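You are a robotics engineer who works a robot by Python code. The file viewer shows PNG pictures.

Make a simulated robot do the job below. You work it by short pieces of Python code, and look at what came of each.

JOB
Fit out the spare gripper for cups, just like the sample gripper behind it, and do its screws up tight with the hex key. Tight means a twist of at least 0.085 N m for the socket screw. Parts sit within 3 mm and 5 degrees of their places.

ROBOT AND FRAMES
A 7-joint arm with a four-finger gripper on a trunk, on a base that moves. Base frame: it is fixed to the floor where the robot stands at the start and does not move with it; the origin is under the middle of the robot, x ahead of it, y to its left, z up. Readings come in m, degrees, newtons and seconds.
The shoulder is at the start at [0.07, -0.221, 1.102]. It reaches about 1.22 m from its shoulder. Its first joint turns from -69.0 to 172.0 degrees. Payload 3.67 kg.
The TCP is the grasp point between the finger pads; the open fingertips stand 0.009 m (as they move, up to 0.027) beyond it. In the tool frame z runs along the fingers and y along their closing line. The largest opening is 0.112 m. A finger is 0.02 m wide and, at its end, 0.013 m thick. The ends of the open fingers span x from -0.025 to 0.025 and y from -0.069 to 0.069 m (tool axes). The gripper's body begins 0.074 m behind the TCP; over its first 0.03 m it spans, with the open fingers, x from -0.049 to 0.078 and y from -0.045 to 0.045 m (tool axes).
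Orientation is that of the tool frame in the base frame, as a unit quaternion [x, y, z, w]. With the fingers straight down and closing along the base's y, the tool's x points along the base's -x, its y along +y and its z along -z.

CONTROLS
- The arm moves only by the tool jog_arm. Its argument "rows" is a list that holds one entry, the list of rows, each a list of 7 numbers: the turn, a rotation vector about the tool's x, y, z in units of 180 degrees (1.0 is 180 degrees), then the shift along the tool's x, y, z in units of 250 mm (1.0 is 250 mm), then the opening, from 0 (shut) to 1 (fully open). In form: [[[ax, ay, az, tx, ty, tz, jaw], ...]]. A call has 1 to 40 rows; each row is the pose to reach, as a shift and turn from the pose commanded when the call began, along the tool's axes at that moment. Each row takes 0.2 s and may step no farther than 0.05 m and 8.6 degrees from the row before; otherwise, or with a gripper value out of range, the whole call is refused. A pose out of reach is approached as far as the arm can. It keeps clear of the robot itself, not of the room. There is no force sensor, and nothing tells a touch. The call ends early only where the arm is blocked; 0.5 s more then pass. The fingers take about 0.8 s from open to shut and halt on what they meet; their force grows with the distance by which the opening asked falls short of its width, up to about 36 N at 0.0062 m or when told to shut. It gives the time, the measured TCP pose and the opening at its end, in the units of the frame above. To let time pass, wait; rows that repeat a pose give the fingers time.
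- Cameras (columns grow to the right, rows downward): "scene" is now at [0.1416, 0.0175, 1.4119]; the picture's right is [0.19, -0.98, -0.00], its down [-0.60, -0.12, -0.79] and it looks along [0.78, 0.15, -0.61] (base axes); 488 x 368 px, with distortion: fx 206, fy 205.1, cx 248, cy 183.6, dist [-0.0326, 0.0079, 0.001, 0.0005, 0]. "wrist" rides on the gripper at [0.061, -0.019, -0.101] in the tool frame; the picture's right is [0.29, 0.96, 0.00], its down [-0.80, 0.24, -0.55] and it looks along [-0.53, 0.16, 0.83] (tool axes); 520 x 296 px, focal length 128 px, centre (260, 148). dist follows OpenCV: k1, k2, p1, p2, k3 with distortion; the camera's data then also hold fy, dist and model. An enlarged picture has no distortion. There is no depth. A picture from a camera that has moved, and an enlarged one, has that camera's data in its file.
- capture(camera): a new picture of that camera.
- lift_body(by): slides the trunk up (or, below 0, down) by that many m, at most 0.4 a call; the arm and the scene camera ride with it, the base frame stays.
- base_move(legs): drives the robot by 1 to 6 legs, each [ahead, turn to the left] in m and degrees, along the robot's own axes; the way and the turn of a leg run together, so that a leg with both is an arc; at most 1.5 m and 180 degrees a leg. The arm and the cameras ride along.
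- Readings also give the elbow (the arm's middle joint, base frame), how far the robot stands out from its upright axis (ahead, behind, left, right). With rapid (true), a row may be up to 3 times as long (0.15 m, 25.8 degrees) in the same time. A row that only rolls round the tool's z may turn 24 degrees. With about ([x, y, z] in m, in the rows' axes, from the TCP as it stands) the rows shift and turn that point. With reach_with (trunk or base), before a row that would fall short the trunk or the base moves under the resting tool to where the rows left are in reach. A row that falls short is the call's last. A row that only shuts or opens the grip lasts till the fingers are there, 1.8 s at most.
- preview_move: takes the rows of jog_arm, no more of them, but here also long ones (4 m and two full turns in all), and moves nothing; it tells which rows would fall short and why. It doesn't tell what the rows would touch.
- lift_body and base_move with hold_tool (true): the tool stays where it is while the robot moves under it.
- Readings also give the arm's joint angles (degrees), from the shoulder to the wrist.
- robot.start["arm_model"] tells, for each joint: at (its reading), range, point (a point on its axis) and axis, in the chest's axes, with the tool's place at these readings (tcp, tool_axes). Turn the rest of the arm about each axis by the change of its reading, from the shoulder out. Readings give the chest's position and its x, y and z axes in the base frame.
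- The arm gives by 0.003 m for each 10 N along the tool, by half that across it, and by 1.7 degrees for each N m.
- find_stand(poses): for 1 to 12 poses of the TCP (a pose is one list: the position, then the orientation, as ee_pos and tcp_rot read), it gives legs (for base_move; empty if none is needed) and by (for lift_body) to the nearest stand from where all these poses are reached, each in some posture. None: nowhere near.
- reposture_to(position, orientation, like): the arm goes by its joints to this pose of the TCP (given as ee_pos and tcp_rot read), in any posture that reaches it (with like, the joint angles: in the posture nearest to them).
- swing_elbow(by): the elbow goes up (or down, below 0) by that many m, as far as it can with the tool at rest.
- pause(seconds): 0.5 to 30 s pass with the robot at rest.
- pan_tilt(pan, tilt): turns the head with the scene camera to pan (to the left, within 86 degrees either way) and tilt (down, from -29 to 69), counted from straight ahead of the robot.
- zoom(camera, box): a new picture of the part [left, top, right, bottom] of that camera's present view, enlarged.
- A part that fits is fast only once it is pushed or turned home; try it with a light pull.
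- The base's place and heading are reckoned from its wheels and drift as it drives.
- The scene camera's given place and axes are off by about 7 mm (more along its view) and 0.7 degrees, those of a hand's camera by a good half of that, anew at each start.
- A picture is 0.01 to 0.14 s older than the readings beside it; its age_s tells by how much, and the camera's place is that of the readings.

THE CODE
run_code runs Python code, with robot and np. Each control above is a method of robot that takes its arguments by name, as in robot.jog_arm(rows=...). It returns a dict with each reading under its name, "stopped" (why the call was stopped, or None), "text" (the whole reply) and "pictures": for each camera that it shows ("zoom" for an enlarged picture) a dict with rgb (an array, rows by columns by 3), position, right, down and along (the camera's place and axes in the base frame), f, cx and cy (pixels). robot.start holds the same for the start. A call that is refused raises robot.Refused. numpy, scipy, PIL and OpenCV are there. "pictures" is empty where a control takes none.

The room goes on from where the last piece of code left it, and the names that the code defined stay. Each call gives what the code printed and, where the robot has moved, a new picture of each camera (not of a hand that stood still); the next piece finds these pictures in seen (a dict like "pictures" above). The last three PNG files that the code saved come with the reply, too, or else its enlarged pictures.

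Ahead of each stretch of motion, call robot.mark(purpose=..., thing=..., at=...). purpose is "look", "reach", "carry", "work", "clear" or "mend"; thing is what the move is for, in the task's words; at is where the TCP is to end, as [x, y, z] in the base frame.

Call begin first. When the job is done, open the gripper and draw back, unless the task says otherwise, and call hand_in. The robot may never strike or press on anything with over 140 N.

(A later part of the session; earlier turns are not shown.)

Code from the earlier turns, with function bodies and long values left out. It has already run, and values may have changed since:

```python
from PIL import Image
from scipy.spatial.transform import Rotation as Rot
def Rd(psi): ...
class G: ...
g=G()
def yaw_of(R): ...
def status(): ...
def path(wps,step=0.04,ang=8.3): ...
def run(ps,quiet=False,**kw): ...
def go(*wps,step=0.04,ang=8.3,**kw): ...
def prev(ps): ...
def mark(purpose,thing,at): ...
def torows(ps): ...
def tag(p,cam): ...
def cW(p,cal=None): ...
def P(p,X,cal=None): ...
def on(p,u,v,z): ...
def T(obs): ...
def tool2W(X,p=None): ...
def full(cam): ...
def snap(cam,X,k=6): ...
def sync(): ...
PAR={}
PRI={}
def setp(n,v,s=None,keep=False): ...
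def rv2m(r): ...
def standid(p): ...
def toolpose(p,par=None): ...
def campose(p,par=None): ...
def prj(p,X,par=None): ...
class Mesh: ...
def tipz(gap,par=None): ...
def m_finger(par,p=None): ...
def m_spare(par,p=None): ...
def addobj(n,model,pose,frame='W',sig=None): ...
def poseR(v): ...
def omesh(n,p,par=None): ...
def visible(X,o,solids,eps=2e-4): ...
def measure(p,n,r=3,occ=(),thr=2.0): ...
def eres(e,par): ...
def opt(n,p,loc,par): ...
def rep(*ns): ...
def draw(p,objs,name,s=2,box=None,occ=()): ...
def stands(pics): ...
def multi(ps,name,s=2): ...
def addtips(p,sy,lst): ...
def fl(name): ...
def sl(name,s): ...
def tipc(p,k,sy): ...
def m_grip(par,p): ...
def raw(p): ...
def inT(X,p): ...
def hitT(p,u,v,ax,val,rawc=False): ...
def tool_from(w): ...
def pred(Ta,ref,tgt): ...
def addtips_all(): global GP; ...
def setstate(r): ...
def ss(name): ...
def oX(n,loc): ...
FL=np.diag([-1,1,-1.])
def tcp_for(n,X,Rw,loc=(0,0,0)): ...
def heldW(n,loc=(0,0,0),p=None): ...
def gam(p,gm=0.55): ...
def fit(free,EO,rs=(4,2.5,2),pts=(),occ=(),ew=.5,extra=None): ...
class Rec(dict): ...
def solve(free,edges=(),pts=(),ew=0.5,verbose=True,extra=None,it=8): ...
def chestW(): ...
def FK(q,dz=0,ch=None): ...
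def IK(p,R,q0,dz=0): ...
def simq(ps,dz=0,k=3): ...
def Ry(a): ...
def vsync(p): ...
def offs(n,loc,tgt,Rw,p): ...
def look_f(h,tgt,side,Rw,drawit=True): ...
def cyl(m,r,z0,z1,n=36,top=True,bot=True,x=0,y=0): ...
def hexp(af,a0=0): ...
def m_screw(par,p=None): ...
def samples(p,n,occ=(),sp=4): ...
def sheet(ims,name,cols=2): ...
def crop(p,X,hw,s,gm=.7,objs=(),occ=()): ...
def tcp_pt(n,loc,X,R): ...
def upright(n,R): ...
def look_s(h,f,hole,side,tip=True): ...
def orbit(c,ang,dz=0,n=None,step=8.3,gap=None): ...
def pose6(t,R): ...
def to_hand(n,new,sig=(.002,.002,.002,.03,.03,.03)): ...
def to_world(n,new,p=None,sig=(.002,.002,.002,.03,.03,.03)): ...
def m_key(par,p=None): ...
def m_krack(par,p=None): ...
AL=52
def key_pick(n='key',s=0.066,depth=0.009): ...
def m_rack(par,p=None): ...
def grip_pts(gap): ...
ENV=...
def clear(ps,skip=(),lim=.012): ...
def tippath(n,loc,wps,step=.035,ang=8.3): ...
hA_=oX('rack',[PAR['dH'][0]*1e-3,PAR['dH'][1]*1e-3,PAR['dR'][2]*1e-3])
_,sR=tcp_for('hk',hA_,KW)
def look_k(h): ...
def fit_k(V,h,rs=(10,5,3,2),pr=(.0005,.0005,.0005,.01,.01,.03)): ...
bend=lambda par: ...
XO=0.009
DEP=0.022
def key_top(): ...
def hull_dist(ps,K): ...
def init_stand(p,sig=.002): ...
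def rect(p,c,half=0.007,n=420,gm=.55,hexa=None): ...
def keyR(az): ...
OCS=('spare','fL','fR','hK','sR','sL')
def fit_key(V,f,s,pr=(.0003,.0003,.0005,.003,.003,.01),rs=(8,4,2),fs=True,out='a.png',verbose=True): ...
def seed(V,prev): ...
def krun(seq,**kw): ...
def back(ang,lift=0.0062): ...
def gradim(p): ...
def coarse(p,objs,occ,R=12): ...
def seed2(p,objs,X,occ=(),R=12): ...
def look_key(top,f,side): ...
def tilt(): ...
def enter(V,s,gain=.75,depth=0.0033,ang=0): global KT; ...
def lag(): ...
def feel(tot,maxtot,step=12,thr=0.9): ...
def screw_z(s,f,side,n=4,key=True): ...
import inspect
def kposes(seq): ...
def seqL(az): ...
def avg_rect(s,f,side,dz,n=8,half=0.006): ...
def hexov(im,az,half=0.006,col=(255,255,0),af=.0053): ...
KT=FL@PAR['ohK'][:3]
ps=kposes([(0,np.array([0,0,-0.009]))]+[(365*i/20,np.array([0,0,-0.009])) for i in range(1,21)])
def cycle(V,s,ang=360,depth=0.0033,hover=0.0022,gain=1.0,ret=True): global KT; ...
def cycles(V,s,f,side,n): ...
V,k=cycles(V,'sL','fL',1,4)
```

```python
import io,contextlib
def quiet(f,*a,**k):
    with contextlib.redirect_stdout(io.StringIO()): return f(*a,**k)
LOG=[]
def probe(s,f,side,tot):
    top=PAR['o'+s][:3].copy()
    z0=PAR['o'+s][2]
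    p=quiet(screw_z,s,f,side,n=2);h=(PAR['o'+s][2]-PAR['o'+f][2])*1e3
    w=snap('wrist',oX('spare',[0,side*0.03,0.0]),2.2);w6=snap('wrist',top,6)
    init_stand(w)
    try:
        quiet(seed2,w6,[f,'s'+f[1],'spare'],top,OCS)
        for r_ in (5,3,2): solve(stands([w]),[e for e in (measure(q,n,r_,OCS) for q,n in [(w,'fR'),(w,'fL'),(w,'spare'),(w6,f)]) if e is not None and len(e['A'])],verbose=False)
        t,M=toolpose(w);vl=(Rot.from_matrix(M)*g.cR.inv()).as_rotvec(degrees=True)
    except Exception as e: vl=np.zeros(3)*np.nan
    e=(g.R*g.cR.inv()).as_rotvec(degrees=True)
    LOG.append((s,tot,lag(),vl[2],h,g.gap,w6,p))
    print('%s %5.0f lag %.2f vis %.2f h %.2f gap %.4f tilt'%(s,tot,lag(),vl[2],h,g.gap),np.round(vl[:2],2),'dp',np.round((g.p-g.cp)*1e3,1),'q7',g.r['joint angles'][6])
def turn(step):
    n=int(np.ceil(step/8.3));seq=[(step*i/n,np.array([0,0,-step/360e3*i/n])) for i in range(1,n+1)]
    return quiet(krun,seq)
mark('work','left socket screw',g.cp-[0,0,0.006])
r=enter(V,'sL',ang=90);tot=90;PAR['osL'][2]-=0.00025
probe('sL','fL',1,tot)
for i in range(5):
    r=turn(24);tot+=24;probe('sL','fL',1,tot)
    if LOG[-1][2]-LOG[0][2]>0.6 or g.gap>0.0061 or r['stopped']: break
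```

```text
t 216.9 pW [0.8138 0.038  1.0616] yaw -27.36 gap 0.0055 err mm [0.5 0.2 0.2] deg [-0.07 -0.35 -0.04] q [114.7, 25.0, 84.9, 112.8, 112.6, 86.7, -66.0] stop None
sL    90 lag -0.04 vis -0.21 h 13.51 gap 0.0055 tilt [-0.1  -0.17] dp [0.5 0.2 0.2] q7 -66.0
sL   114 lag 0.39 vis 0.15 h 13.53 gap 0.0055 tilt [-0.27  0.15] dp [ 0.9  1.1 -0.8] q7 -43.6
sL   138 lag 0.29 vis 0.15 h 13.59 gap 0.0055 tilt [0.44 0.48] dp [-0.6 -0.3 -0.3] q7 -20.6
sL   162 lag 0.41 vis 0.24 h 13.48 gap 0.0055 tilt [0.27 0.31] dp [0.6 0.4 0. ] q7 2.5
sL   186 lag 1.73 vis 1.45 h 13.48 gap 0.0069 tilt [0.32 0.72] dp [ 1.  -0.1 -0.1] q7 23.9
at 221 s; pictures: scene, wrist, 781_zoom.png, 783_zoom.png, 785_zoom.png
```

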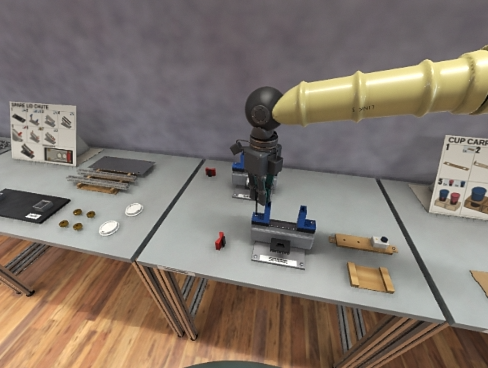

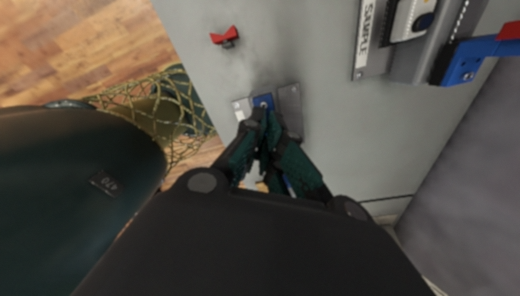

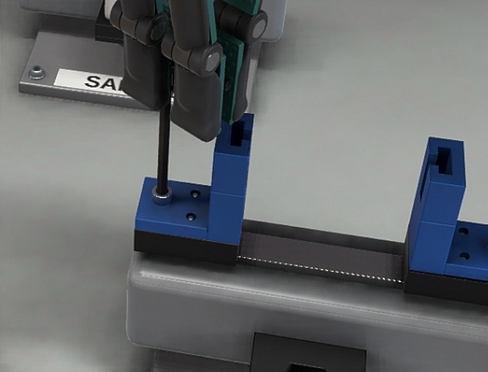

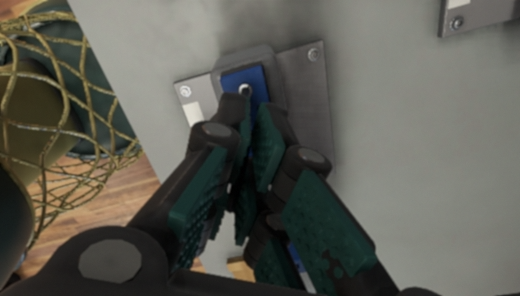

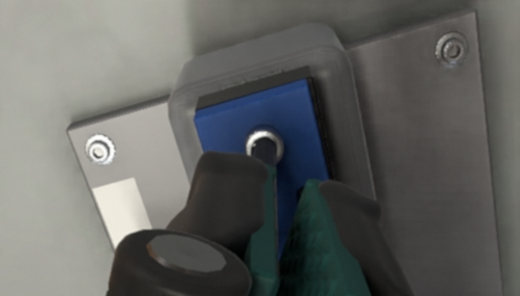

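```python
r=krun([(-7,np.zeros(3))]);tot-=7
probe('sL','fL',1,tot)
top=PAR['osL'][:3]
sheet([crop(l[6],top,40,6) for l in LOG[-4:]],'a.png')
```

```text
t 221.5 pW [0.799  0.0316 1.0617] yaw -116.59 gap 0.0052 err mm [-0.2 -1.4  0.5] deg [ 0.43 -0.18 -0.28] q [125.8, 24.0, 73.3, 114.9, 119.8, 76.4, 19.5] stop None
sL   179 lag -0.28 vis -0.55 h 13.26 gap 0.0052 tilt [ 0.43 -0.03] dp [-0.2 -1.4  0.5] q7 19.5
at 221 s; pictures: scene, wrist, a.png
```

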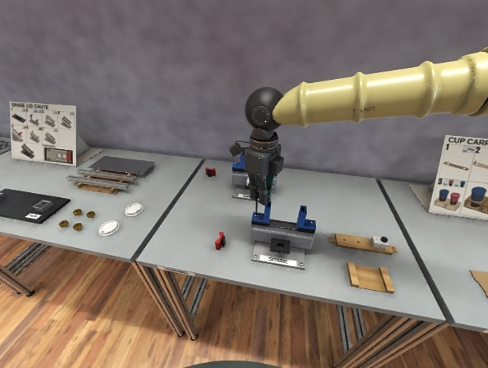

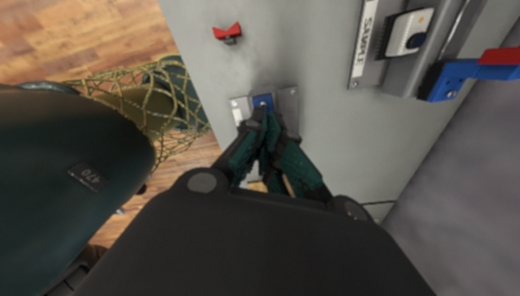

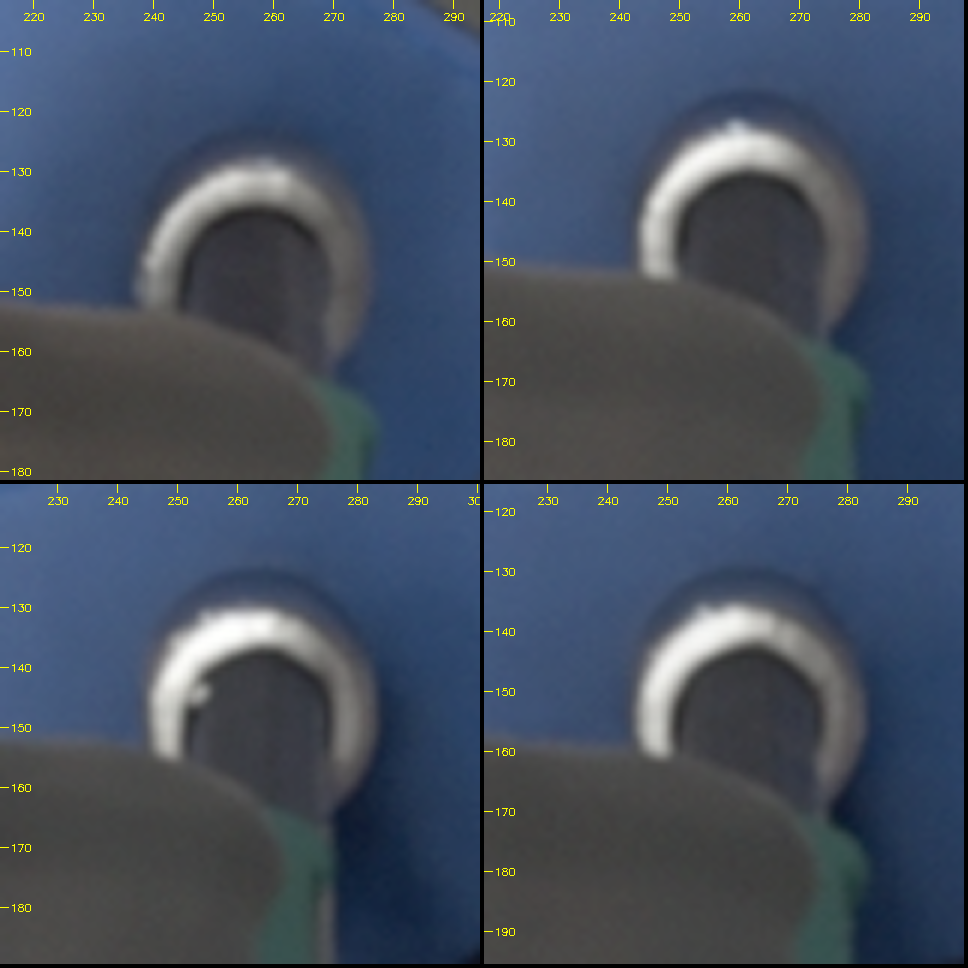

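```python
KT=FL@PAR['ohK'][:3]
X0=g.cp+g.cR.apply(KT);topR=PAR['osR'][:3].copy();D=topR+[0,0,0.0055]-X0
az=-26.0;rot=az-yaw_of(g.cR)
Pp=np.array([[0,0,0.008],[0,0.002,0.045],[0,-0.004,0.066],[D[0]*.3,-0.03,0.076],[D[0]*.7,D[1]+0.03,0.076],[D[0],D[1]+0.004,0.066],[D[0],D[1]-0.001,0.045],D])
s_=np.r_[0,np.cumsum(np.linalg.norm(np.diff(Pp,axis=0),axis=1))];s_/=s_[-1];n=11
sq=[(0,np.array([0,0,0.003])),(0,np.array([0,0,0.008]))]+[(-rot*i/n,np.array([np.interp(i/n,s_,Pp[:,k]) for k in range(3)])) for i in range(1,n+1)]
for a,d in sq: print(round(a,1),np.round(X0+d,4))
mark('mend','right socket screw',kposes(sq)[-1][0])
r=krun(sq)
V=look_key(topR,'fR',-1)
fit_key(V,'fR','sR',pr=(.001,.0005,.0007,.01,.01,.03))
```

```text
0 [0.8035 0.0424 0.97  ]
0 [0.8035 0.0424 0.975 ]
-8.2 [0.8035 0.0437 1.0001]
-16.4 [0.8035 0.0407 1.0247]
-24.6 [0.8038 0.0229 1.0389]
-32.8 [ 0.804  -0.0014  1.043 ]
-41.1 [ 0.8041 -0.0266  1.043 ]
-49.3 [ 0.8043 -0.0517  1.043 ]
-57.5 [ 0.8044 -0.0769  1.043 ]
-65.7 [ 0.8046 -0.1013  1.0392]
-73.9 [ 0.8049 -0.1194  1.0255]
-82.1 [ 0.8049 -0.1223  1.0007]
-90.3 [ 0.8049 -0.1216  0.9756]
t 224.6 pW [ 0.8163 -0.1251  1.068 ] yaw -25.89 gap 0.0052 err mm [ 1.5  0.9 -1.7] deg [0.29 0.03 0.11] q [113.9, 43.7, 85.9, 120.5, 111.4, 92.0, -77.2] stop None
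seed [6 5]
edge med [('fR', 337, 0.38), ('fR', 158, 0.35), ('fL', 154, 0.36), ('spare', 288, 0.35), ('fR', 213, 0.38), ('fL', 135, 0.46), ('spare', 212, 0.36), ('hK', 17, 0.44), ('hK', 54, 0.31), ('sR', 20, 0.09)]
ohK [-10.31   0.18 -94.62] [-0.11 -0.08  0.2 ] +- [0.17 0.09 0.48] [0.16 0.54 1.16]
osR [ 804.87 -121.59  970.14] [-0.   -0.01  5.  ] +- [0.05 0.05 0.21] [0.06 0.06 0.06]
tS0.8163_-0.1251_1.0680 [-1.46 -1.33  0.73] [-0.03  0.06 -0.31] +- [0.05 0.03 0.08] [0.02 0.03 0.02]
sS0.8163_-0.1251_1.0680 [-0.26  0.24  0.09] [ 0.02 -0.01 -0.03] +- [0.22 0.22 0.2 ] [0.02 0.02 0.02]
tip-top [0.3852 0.0661 4.0778] axis [0.0042 0.0005 1.    ] az -26.011042139798068 actual-cmd [ 0.0537 -0.4583 -0.9783]
at 225 s; pictures: scene, wrist, a.png
```

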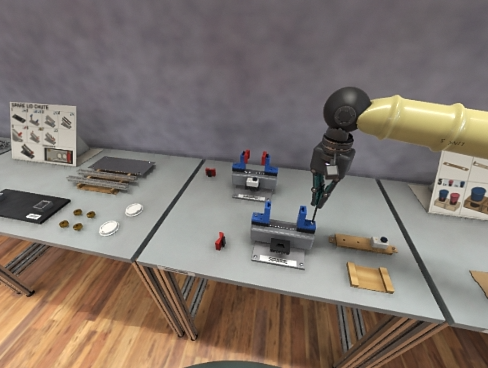

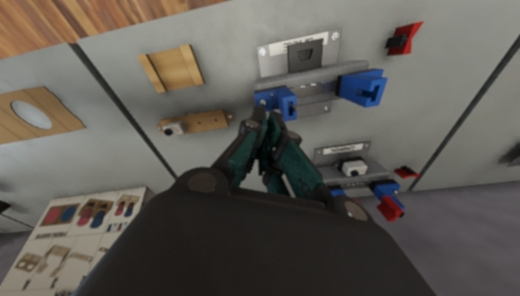

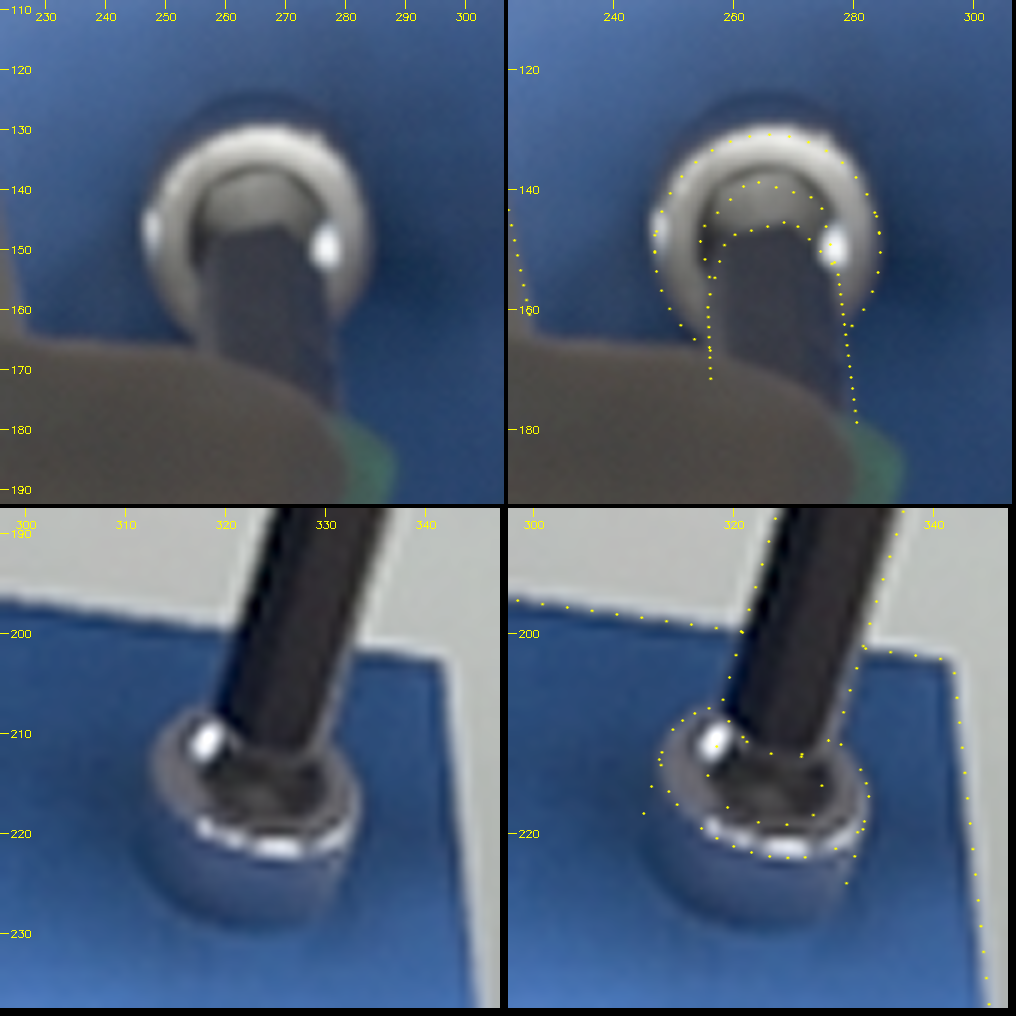

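```python
mark('work','right socket screw',g.cp-[0,0,0.0075])
r=enter(V,'sR',ang=0);tot=0;n0=len(LOG)
probe('sR','fR',-1,tot);b0=LOG[-1][2]
for i in range(10):
    r=turn(8);tot+=8;probe('sR','fR',-1,tot)
    if LOG[-1][2]-b0>0.85 or g.gap>0.0060 or r['stopped']: break
top=PAR['osR'][:3]
sheet([crop(LOG[-1][6],top,40,6),crop(LOG[-1][7],top,24,10)],'a.png')
```

```text
t 225.5 pW [ 0.8151 -0.1256  1.0622] yaw -25.99 gap 0.0052 err mm [0.5 0.9 0.8] deg [0.23 0.11 0.22] q [113.6, 43.9, 85.6, 120.8, 111.1, 91.5, -77.1] stop None
sR     0 lag 0.22 vis -0.03 h 12.85 gap 0.0052 tilt [0.21 0.2 ] dp [0.5 0.9 0.8] q7 -77.1
sR     8 lag 0.72 vis 0.53 h 12.97 gap 0.0052 tilt [-0.16 -0.41] dp [-1.2  0.9 -0.4] q7 -69.5
sR    16 lag 1.00 vis 0.67 h 12.76 gap 0.0052 tilt [-0.2  -0.37] dp [-0.3 -0.3 -0.6] q7 -62.0
sR    24 lag 1.17 vis 0.78 h 12.77 gap 0.0052 tilt [-0.17 -0.37] dp [-0.7  0.2  0.2] q7 -54.4
at 227 s; pictures: scene, wrist, a.png
```

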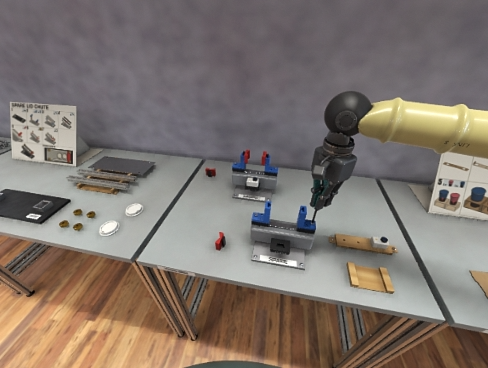

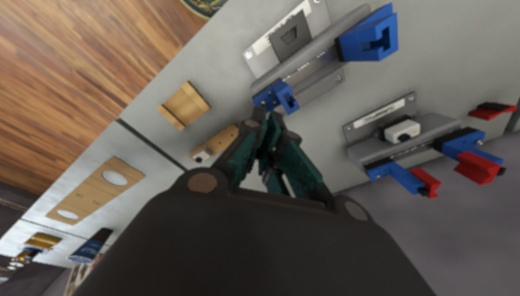

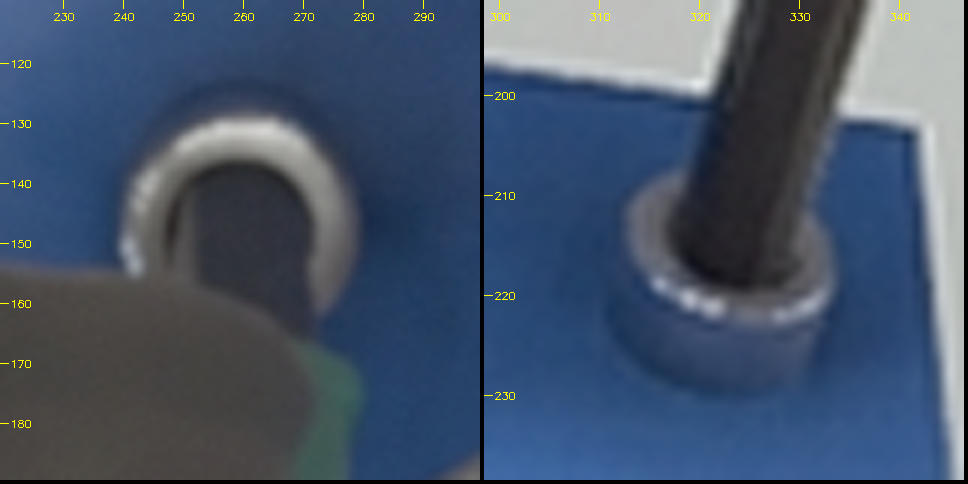

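```python
for i in range(8):
    r=turn(6);tot+=6;probe('sR','fR',-1,tot)
    if LOG[-1][2]-b0>1.4 or g.gap>0.0055 or r['stopped']: break
sheet([crop(l[6],top,40,6) for l in LOG[-4:]],'a.png')
```

```text
sR    30 lag 0.86 vis 0.49 h 12.79 gap 0.0052 tilt [-0.19 -0.26] dp [-0.1  0.6  0.2] q7 -48.2
sR    36 lag 0.82 vis 0.68 h 12.78 gap 0.0052 tilt [-0.29 -0.08] dp [ 0.2 -0.8  0.6] q7 -42.5
sR    42 lag 2.01 vis 2.01 h 12.85 gap 0.0058 tilt [-0.78  0.13] dp [1.7 0.8 0.3] q7 -37.8
at 229 s; pictures: scene, wrist, a.png
```

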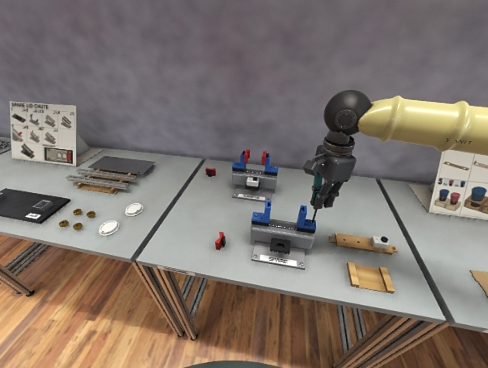

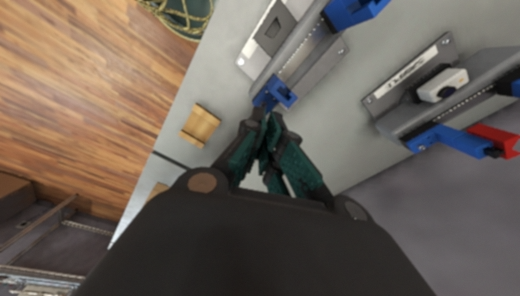

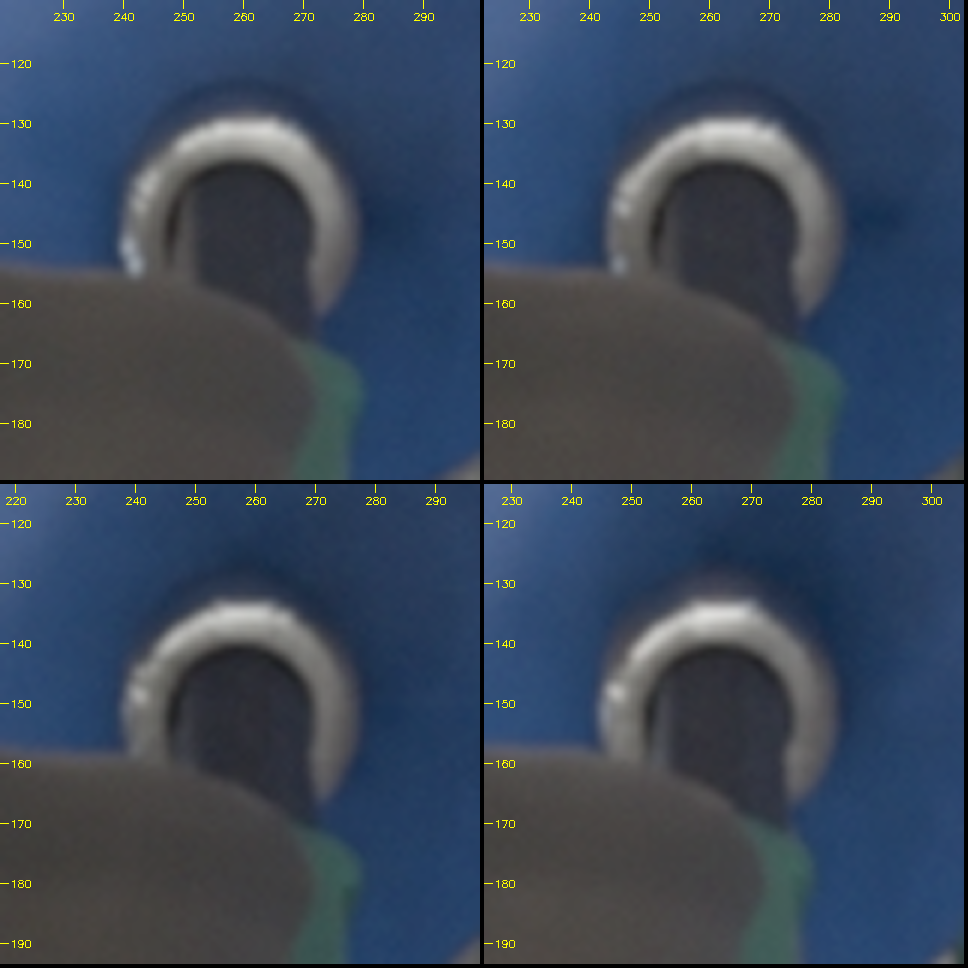

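```python
for n in ['hk','hK','key','keyS','krack','rack']:
    v=PAR['o'+n];print(n,np.round(v[:3],4),np.round(np.degrees(v[3:]),2));print(np.round(poseR(v),3))
print(FL,AL,XO,DEP,hA_)
print(sR.as_matrix())
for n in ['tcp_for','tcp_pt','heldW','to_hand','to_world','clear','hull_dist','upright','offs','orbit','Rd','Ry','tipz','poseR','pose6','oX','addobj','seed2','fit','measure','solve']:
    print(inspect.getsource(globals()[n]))
print(ENV)
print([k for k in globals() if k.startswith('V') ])
```

```text
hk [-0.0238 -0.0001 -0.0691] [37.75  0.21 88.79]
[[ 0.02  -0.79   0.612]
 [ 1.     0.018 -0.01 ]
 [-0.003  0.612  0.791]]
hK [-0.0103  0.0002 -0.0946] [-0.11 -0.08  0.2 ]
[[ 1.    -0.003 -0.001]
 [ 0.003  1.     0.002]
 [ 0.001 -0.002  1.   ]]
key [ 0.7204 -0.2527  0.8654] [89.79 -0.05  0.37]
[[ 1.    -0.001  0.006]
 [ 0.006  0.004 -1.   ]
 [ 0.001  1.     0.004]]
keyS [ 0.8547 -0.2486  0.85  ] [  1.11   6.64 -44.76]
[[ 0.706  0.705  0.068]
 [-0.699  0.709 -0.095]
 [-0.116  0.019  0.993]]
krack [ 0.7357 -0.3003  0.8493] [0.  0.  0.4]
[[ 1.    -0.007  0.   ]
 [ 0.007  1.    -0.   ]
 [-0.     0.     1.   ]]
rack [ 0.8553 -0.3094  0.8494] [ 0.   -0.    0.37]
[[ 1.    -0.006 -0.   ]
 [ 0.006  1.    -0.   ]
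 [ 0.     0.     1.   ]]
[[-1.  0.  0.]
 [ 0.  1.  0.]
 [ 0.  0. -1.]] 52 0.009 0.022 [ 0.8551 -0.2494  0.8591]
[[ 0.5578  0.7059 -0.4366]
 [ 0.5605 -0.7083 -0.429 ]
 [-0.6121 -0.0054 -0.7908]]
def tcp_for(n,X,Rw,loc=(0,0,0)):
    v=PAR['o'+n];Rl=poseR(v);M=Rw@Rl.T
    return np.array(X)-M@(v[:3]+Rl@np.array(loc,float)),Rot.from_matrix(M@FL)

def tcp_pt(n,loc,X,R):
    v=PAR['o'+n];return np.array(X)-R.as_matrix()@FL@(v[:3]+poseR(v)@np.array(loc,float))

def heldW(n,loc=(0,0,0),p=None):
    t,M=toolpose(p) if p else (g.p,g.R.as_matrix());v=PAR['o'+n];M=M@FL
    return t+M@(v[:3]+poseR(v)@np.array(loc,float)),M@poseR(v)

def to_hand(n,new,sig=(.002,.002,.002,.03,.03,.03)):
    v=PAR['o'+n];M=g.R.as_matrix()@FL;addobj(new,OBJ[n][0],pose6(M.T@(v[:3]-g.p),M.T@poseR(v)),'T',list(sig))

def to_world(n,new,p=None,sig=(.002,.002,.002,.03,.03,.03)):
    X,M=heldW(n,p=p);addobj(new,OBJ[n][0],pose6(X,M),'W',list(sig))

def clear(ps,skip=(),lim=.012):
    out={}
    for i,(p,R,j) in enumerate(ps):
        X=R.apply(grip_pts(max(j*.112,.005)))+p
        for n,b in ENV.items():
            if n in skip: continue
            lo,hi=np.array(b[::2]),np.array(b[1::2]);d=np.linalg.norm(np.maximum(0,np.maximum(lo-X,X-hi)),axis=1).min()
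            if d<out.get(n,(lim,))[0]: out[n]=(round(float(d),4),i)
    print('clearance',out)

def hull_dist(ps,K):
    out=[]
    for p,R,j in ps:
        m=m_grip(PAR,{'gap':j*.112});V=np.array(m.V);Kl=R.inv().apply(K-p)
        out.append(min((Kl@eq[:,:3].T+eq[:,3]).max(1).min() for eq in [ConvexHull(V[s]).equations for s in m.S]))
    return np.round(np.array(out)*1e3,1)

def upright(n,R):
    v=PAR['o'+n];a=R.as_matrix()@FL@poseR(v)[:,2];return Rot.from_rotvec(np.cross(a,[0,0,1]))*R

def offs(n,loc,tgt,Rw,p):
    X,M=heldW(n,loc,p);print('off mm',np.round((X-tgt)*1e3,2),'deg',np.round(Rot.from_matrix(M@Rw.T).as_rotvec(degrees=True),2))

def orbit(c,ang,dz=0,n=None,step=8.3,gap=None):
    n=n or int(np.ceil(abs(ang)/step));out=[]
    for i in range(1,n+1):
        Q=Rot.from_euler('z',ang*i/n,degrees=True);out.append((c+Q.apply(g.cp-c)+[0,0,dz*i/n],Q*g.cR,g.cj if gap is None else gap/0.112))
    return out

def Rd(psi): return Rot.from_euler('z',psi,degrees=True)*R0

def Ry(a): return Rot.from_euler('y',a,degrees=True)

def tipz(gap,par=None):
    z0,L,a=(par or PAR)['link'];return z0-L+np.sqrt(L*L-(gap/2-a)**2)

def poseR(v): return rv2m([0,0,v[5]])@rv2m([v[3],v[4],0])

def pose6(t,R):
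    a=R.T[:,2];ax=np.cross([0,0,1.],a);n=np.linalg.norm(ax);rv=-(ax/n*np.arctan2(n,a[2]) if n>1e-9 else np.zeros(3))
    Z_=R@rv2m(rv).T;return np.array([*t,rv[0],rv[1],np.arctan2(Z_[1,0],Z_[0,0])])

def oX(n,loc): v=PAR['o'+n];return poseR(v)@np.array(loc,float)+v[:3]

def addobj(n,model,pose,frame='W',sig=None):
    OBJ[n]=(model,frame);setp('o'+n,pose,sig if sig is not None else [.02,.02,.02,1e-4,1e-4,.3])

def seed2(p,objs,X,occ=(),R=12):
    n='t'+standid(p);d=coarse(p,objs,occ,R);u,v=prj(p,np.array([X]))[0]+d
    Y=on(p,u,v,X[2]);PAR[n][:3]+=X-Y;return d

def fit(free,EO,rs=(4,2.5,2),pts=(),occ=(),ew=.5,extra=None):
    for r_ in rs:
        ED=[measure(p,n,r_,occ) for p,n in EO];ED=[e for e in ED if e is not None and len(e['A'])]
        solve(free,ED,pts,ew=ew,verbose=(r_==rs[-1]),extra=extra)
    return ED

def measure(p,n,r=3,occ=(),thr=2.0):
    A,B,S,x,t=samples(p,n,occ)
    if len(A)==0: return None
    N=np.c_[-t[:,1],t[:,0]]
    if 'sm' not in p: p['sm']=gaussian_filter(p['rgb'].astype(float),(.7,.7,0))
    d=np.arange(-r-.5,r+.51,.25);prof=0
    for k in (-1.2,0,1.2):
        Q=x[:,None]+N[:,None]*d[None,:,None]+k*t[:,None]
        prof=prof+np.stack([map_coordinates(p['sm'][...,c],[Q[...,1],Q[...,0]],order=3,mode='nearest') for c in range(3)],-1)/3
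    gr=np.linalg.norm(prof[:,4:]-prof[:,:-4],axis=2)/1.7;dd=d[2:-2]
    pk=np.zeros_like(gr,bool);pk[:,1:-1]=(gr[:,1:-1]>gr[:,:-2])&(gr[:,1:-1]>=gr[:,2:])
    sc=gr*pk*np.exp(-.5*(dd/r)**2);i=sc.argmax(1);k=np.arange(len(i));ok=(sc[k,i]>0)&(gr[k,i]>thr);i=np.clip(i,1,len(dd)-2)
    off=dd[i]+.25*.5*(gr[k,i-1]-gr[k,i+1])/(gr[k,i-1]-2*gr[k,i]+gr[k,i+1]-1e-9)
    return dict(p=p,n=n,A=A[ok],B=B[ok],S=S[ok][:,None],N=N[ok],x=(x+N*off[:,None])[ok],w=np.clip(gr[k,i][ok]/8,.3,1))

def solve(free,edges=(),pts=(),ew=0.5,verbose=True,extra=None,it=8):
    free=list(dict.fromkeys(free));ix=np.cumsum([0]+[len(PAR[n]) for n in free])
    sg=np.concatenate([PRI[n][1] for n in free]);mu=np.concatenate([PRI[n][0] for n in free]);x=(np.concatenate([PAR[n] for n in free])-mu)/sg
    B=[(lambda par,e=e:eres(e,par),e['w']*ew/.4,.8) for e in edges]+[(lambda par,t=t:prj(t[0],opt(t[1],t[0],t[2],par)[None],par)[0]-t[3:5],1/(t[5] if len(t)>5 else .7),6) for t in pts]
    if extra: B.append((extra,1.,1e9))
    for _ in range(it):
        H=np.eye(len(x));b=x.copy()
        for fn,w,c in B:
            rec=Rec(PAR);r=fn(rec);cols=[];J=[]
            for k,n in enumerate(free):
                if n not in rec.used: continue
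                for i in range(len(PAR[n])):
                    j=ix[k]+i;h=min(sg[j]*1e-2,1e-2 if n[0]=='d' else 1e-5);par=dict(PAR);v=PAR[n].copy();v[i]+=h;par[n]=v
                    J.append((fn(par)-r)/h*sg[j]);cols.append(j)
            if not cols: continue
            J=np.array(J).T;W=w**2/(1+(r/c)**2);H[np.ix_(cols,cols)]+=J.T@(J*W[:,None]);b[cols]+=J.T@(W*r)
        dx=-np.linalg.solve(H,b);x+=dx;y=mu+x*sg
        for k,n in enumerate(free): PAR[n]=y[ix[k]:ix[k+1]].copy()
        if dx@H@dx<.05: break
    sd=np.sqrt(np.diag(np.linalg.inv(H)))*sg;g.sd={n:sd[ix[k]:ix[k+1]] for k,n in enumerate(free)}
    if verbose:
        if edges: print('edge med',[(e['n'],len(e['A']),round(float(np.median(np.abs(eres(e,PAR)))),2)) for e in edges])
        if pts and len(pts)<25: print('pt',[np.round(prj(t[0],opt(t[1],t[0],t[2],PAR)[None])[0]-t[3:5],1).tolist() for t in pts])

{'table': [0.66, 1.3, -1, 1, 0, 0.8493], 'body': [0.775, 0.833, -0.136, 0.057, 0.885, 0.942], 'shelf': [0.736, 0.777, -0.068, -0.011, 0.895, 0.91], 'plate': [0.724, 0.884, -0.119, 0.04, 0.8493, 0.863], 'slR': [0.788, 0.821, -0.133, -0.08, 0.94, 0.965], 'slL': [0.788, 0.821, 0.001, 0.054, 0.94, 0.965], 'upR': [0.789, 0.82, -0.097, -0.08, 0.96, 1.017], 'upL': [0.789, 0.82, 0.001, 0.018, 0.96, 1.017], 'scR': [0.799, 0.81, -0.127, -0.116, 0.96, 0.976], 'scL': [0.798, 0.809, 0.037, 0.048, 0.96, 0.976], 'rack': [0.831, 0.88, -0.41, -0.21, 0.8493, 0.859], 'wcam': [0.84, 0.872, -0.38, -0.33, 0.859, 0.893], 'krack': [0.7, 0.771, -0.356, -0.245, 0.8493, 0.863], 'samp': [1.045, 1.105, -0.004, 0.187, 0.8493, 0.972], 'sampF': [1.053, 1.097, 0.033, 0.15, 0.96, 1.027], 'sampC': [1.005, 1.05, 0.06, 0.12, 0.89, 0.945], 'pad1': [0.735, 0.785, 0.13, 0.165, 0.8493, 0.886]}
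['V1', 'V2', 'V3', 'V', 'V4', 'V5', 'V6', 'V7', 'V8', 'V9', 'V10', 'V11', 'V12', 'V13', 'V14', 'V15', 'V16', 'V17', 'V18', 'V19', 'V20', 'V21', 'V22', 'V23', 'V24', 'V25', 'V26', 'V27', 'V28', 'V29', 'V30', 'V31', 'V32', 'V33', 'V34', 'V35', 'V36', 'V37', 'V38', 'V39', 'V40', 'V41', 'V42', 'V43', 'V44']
at 229 s; pictures: none, as the robot has not moved
```

```python
KT=FL@PAR['ohK'][:3];X0=g.cp+g.cR.apply(KT)
ps=kposes([(-3,np.zeros(3)),(-6,np.zeros(3)),(-6,np.array([0,0,.003])),(-6,np.array([0,0,.010]))])
sv=(g.cp,g.cR);g.cp,g.cR=ps[-1][0],ps[-1][1];R0_=g.cR;R1=keyR(-45)
sl=lambda f:Rot.from_rotvec((R1*R0_.inv()).as_rotvec()*f)*R0_
ps+=tippath('hK',[0,0,0],[(X0+[0.006,-0.016,0.018],sl(.15)),(X0+[0.02,-0.05,0.008],sl(.4)),(hA_+[-0.008,0.02,0.06],sl(.85)),(hA_+[0,0.002,0.025],R1),(hA_+[0,0,0.006],R1)])
g.cp,g.cR=sv
clear(ps);print(len(ps));prev(ps)
mark('carry','hex key',ps[-1][0])
r=run(ps)
V=look_k('hK');init_stand(V['s']);print(seed2(V['w'],['rack'],hA_,('hK',)))
fit_k(V,'hK',rs=(6,4,3,2))
```

```text
clearance {}
13
every row is in reach
t 231.8 pW [ 0.8642 -0.2574  0.9602] yaw -44.95 gap 0.0052 err mm [ 2.  -0.4  0.5] deg [ 0.05 -0.14  0.24] q [109.6, 56.4, 76.9, 119.9, 101.0, 87.4, -72.6] stop None
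[1 6]
edge med [('rack', 239, 0.1), ('rack', 191, 0.45), ('rack', 311, 0.13)]
edge med [('rack', 239, 0.12), ('rack', 189, 0.38), ('rack', 299, 0.12), ('hK', 23, 0.44), ('hK', 41, 0.14)]
ohK [-11.08   1.73 -94.64] [0.91 0.3  0.44] +- [0.33 0.14 0.48] [0.24 0.52 1.63]
tS0.8642_-0.2574_0.9602 [-1.53  0.27 -0.46] [ 0.03 -0.08  0.02] +- [0.17 0.15 0.19] [0.08 0.09 0.03]
sS0.8642_-0.2574_0.9602 [ 0.22 -0.12 -0.13] [-0.02  0.01  0.03] +- [0.25 0.24 0.26] [0.02 0.02 0.02]
tip-hole [1.3937 1.6657 5.9912] axis [-0.0115 -0.0189  0.9998] short -44.49821291539922 actual-cmd [ 0.498  -0.0933  0.024 ]
at 232 s; pictures: scene, wrist, a.png
```

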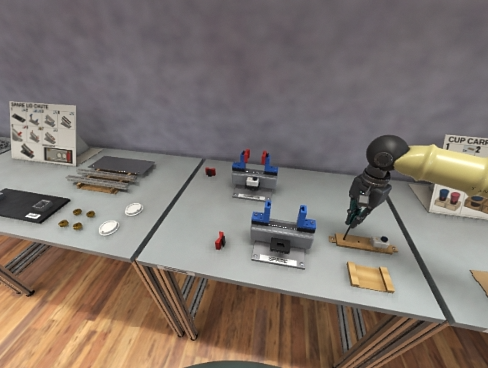

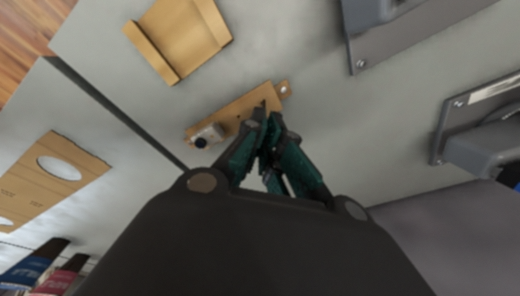

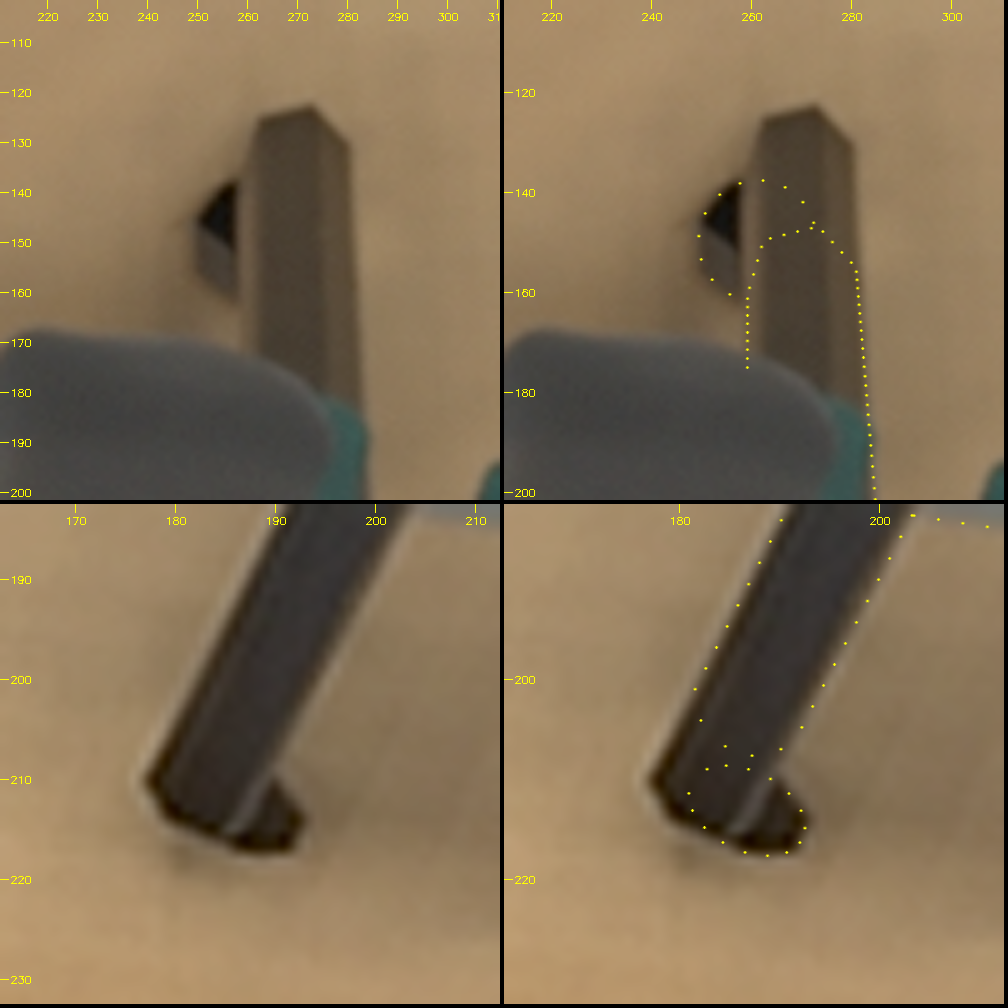

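```python
PAR['ohK'][2]-=0.0058;PAR['ohK'][0]-=0.0012
PRI['ohK']=(PAR['ohK'].copy(),np.array([.003,.002,.003,.03,.03,.05]))
V['s2']=snap('scene',hA_+[0,0,0.07],4)
for rs in [(8,6,4),(3,2,1.5)]:
    fit(stands([V['s']])+['ohK'],[(V['w'],'rack'),(V['w2'],'rack'),(V['s'],'rack'),(V['w'],'hK'),(V['s'],'hK')],rs=rs,occ=('hK','rack'));rep('ohK',*stands([V['s']]))
X,M=heldW('hK',p=V['s']);print('tip-hole',(X-hA_)*1e3,'axis',M[:,2],'short',np.degrees(np.arctan2(M[1,0],M[0,0])),'actual-cmd',(toolpose(V['s'])[0]-g.cp)*1e3)
sheet([crop(V['w'],hA_+[0,0,.003],50,5),crop(V['w'],hA_+[0,0,.003],50,5,objs=['hK','rack']),crop(V['s'],hA_+[0,0,.004],25,10,objs=['hK','rack']),crop(V['s2'],hA_+[0,0,.06],84,3,objs=['hK'])],'a.png')
```

```text
edge med [('rack', 244, 0.11), ('rack', 193, 0.48), ('rack', 315, 0.14), ('hK', 37, 0.19), ('hK', 52, 0.26)]
ohK [-16.13   0.09 -96.82] [0.64 2.28 2.27] +- [0.28 0.13 0.76] [0.45 1.27 2.14]
tS0.8642_-0.2574_0.9602 [-1.32  0.39 -0.55] [-0.03  0.03 -0.03] +- [0.17 0.15 0.19] [0.08 0.09 0.03]
sS0.8642_-0.2574_0.9602 [ 0.11 -0.11 -0.07] [-0.03  0.01  0.03] +- [0.26 0.25 0.26] [0.02 0.02 0.02]
edge med [('rack', 240, 0.14), ('rack', 189, 0.39), ('rack', 298, 0.14), ('hK', 41, 0.18), ('hK', 53, 0.18)]
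ohK [-16.33  -0.   -96.43] [0.5  2.6  1.77] +- [0.19 0.09 0.69] [0.46 1.26 2.07]
tS0.8642_-0.2574_0.9602 [-1.42  0.49 -0.54] [-0.08 -0.03 -0.  ] +- [0.16 0.15 0.19] [0.08 0.09 0.03]
sS0.8642_-0.2574_0.9602 [ 0.21 -0.2  -0.15] [-0.02  0.    0.03] +- [0.25 0.24 0.26] [0.02 0.02 0.02]
tip-hole [-3.5197  4.1798  4.0943] axis [ 0.0238 -0.0394  0.9989] short -43.16678942973544 actual-cmd [ 0.6108  0.1281 -0.0606]
at 232 s; pictures: a.png
```

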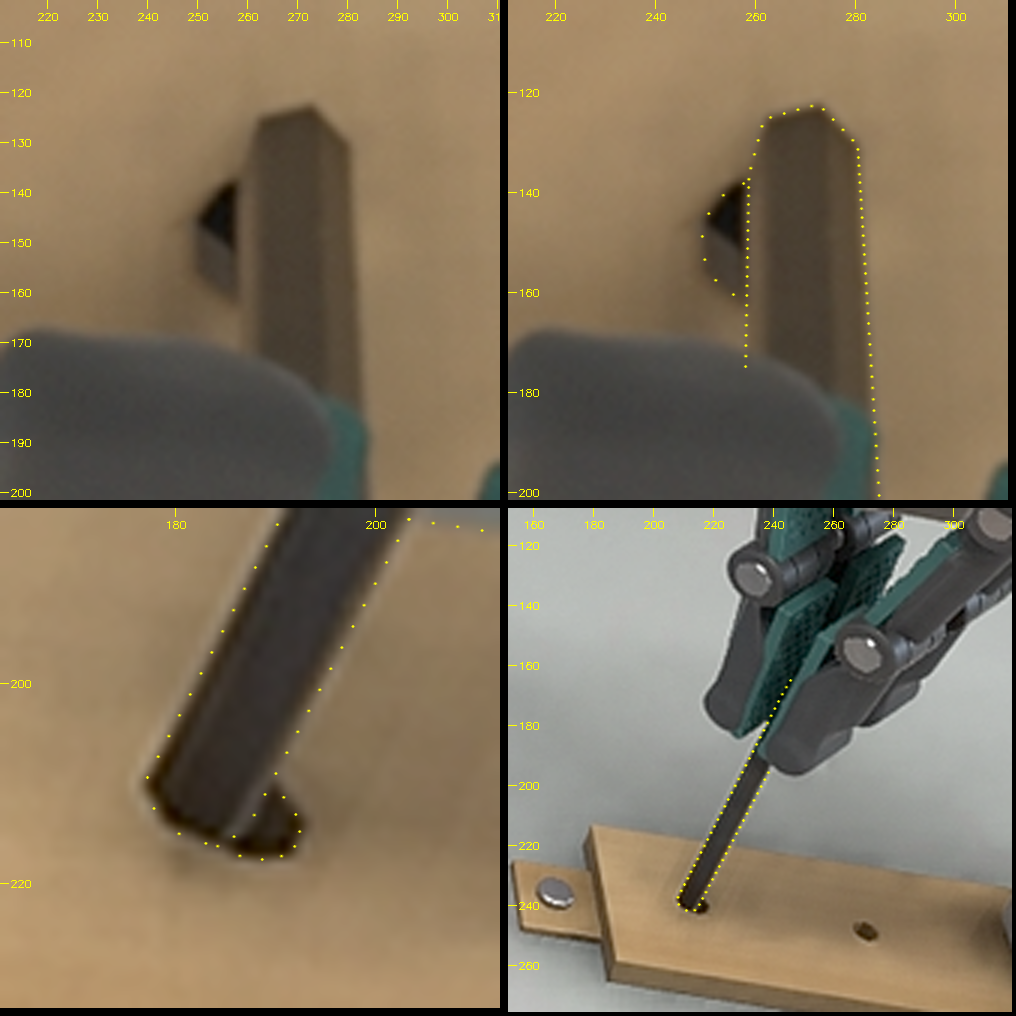

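```python
vsync(V['s']);R1=keyR(-45)
ps=tippath('hK',[0,0,0],[(hA_+[0,0,0.003],R1,2)])
mark('carry','hex key',ps[-1][0]);r=run(ps)
V=look_k('hK');init_stand(V['s']);print(seed2(V['w'],['rack'],hA_,('hK',)))
fit_k(V,'hK',rs=(6,4,3,2),pr=(.0003,.0003,.0005,.01,.01,.03))
```

```text
t 233.0 pW [ 0.8651 -0.2572  0.96  ] yaw -46.83 gap 0.0052 err mm [1.3 0.3 0.8] deg [-0.25 -0.17 -0.08] q [110.3, 55.6, 76.1, 120.7, 98.8, 88.3, -69.2] stop None
[4 8]
edge med [('rack', 299, 0.15), ('rack', 215, 0.35), ('rack', 308, 0.14)]
edge med [('rack', 299, 0.18), ('rack', 213, 0.33), ('rack', 300, 0.14), ('hK', 30, 0.26), ('hK', 48, 0.2)]
ohK [-16.38  -0.02 -96.51] [0.52 2.71 2.82] +- [0.23 0.11 0.44] [0.22 0.54 1.59]
tS0.8651_-0.2572_0.9600 [-2.11 -0.12 -0.61] [ 0.04 -0.04  0.  ] +- [0.16 0.13 0.16] [0.07 0.09 0.03]
sS0.8651_-0.2572_0.9600 [ 0.22 -0.21 -0.12] [-0.03  0.01  0.03] +- [0.25 0.24 0.26] [0.02 0.02 0.02]
tip-hole [-0.4589 -0.1208  3.0753] axis [-0.0019  0.0026  1.    ] short -44.03062218936427 actual-cmd [-0.7777  0.1961  0.2227]
at 233 s; pictures: scene, wrist, a.png
```

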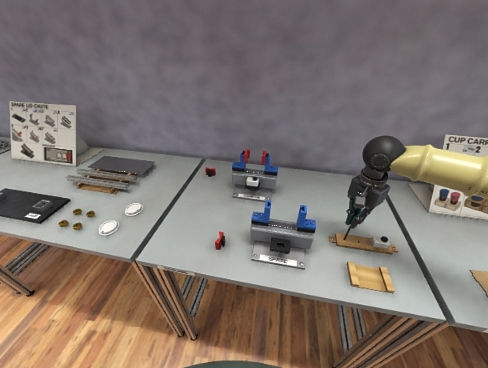

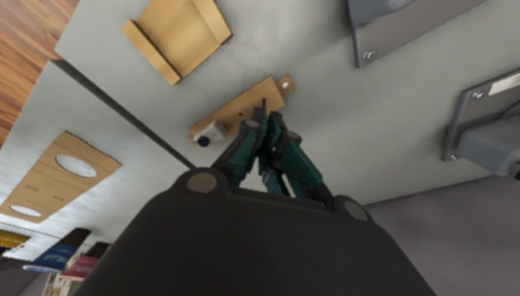

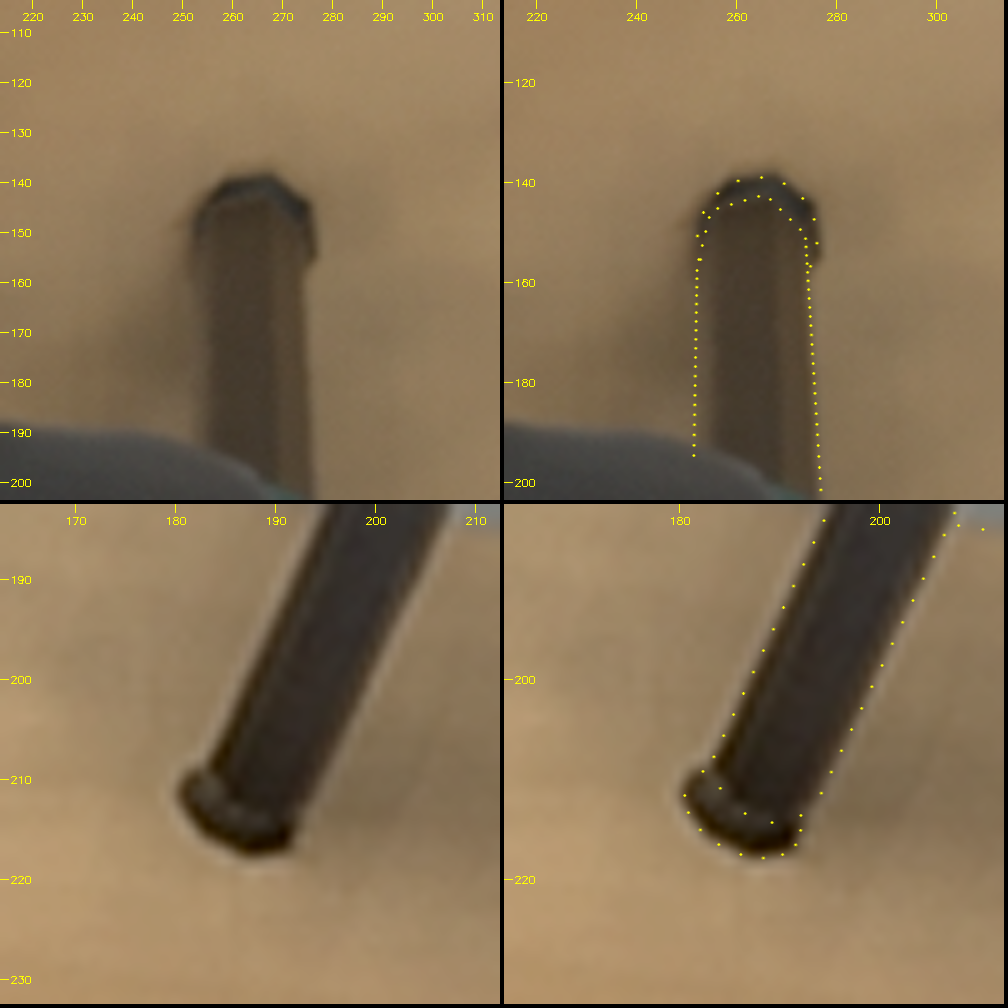

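```python
vsync(V['s'])
ps=tippath('hK',[0,0,0],[(hA_+[0,0,0.001],None),(hA_+[0,0,-0.0012],None),(hA_+[0,0,-0.0035],None)])
mark('carry','hex key',ps[-1][0]-[0,0,.0055]);r=run(ps)
V=look_k('hK');init_stand(V['s']);print(seed2(V['w'],['rack'],hA_,('hK',)))
fit_k(V,'hK',rs=(6,4,3,2),pr=(.0003,.0003,.0005,.01,.01,.03))
```

```text
t 234.1 pW [ 0.8655 -0.2561  0.9521] yaw -46.89 gap 0.0052 err mm [ 2.   1.1 -0.7] deg [ 0.09  0.16 -0.05] q [109.9, 55.5, 75.7, 120.7, 98.3, 87.8, -69.1] stop None
[5 4]
edge med [('rack', 287, 0.17), ('rack', 213, 0.4), ('rack', 309, 0.13)]
edge med [('rack', 286, 0.22), ('rack', 212, 0.38), ('rack', 300, 0.13), ('hK', 29, 0.27), ('hK', 43, 0.15)]
ohK [-16.27  -0.18 -96.53] [0.4  2.74 3.67] +- [0.28 0.12 0.5 ] [0.22 0.54 1.58]
tS0.8655_-0.2561_0.9521 [-1.64 -0.77  1.  ] [ 0.02 -0.07  0.07] +- [0.15 0.13 0.16] [0.08 0.09 0.03]
sS0.8655_-0.2561_0.9521 [ 0.22 -0.16 -0.17] [-0.01  0.01  0.03] +- [0.25 0.24 0.26] [0.02 0.02 0.02]
tip-hole [ 0.1926  0.3859 -3.1993] axis [0.0022 0.0021 1.    ] short -43.17168168206693 actual-cmd [0.3794 0.3792 0.2813]
at 234 s; pictures: scene, wrist, a.png
```

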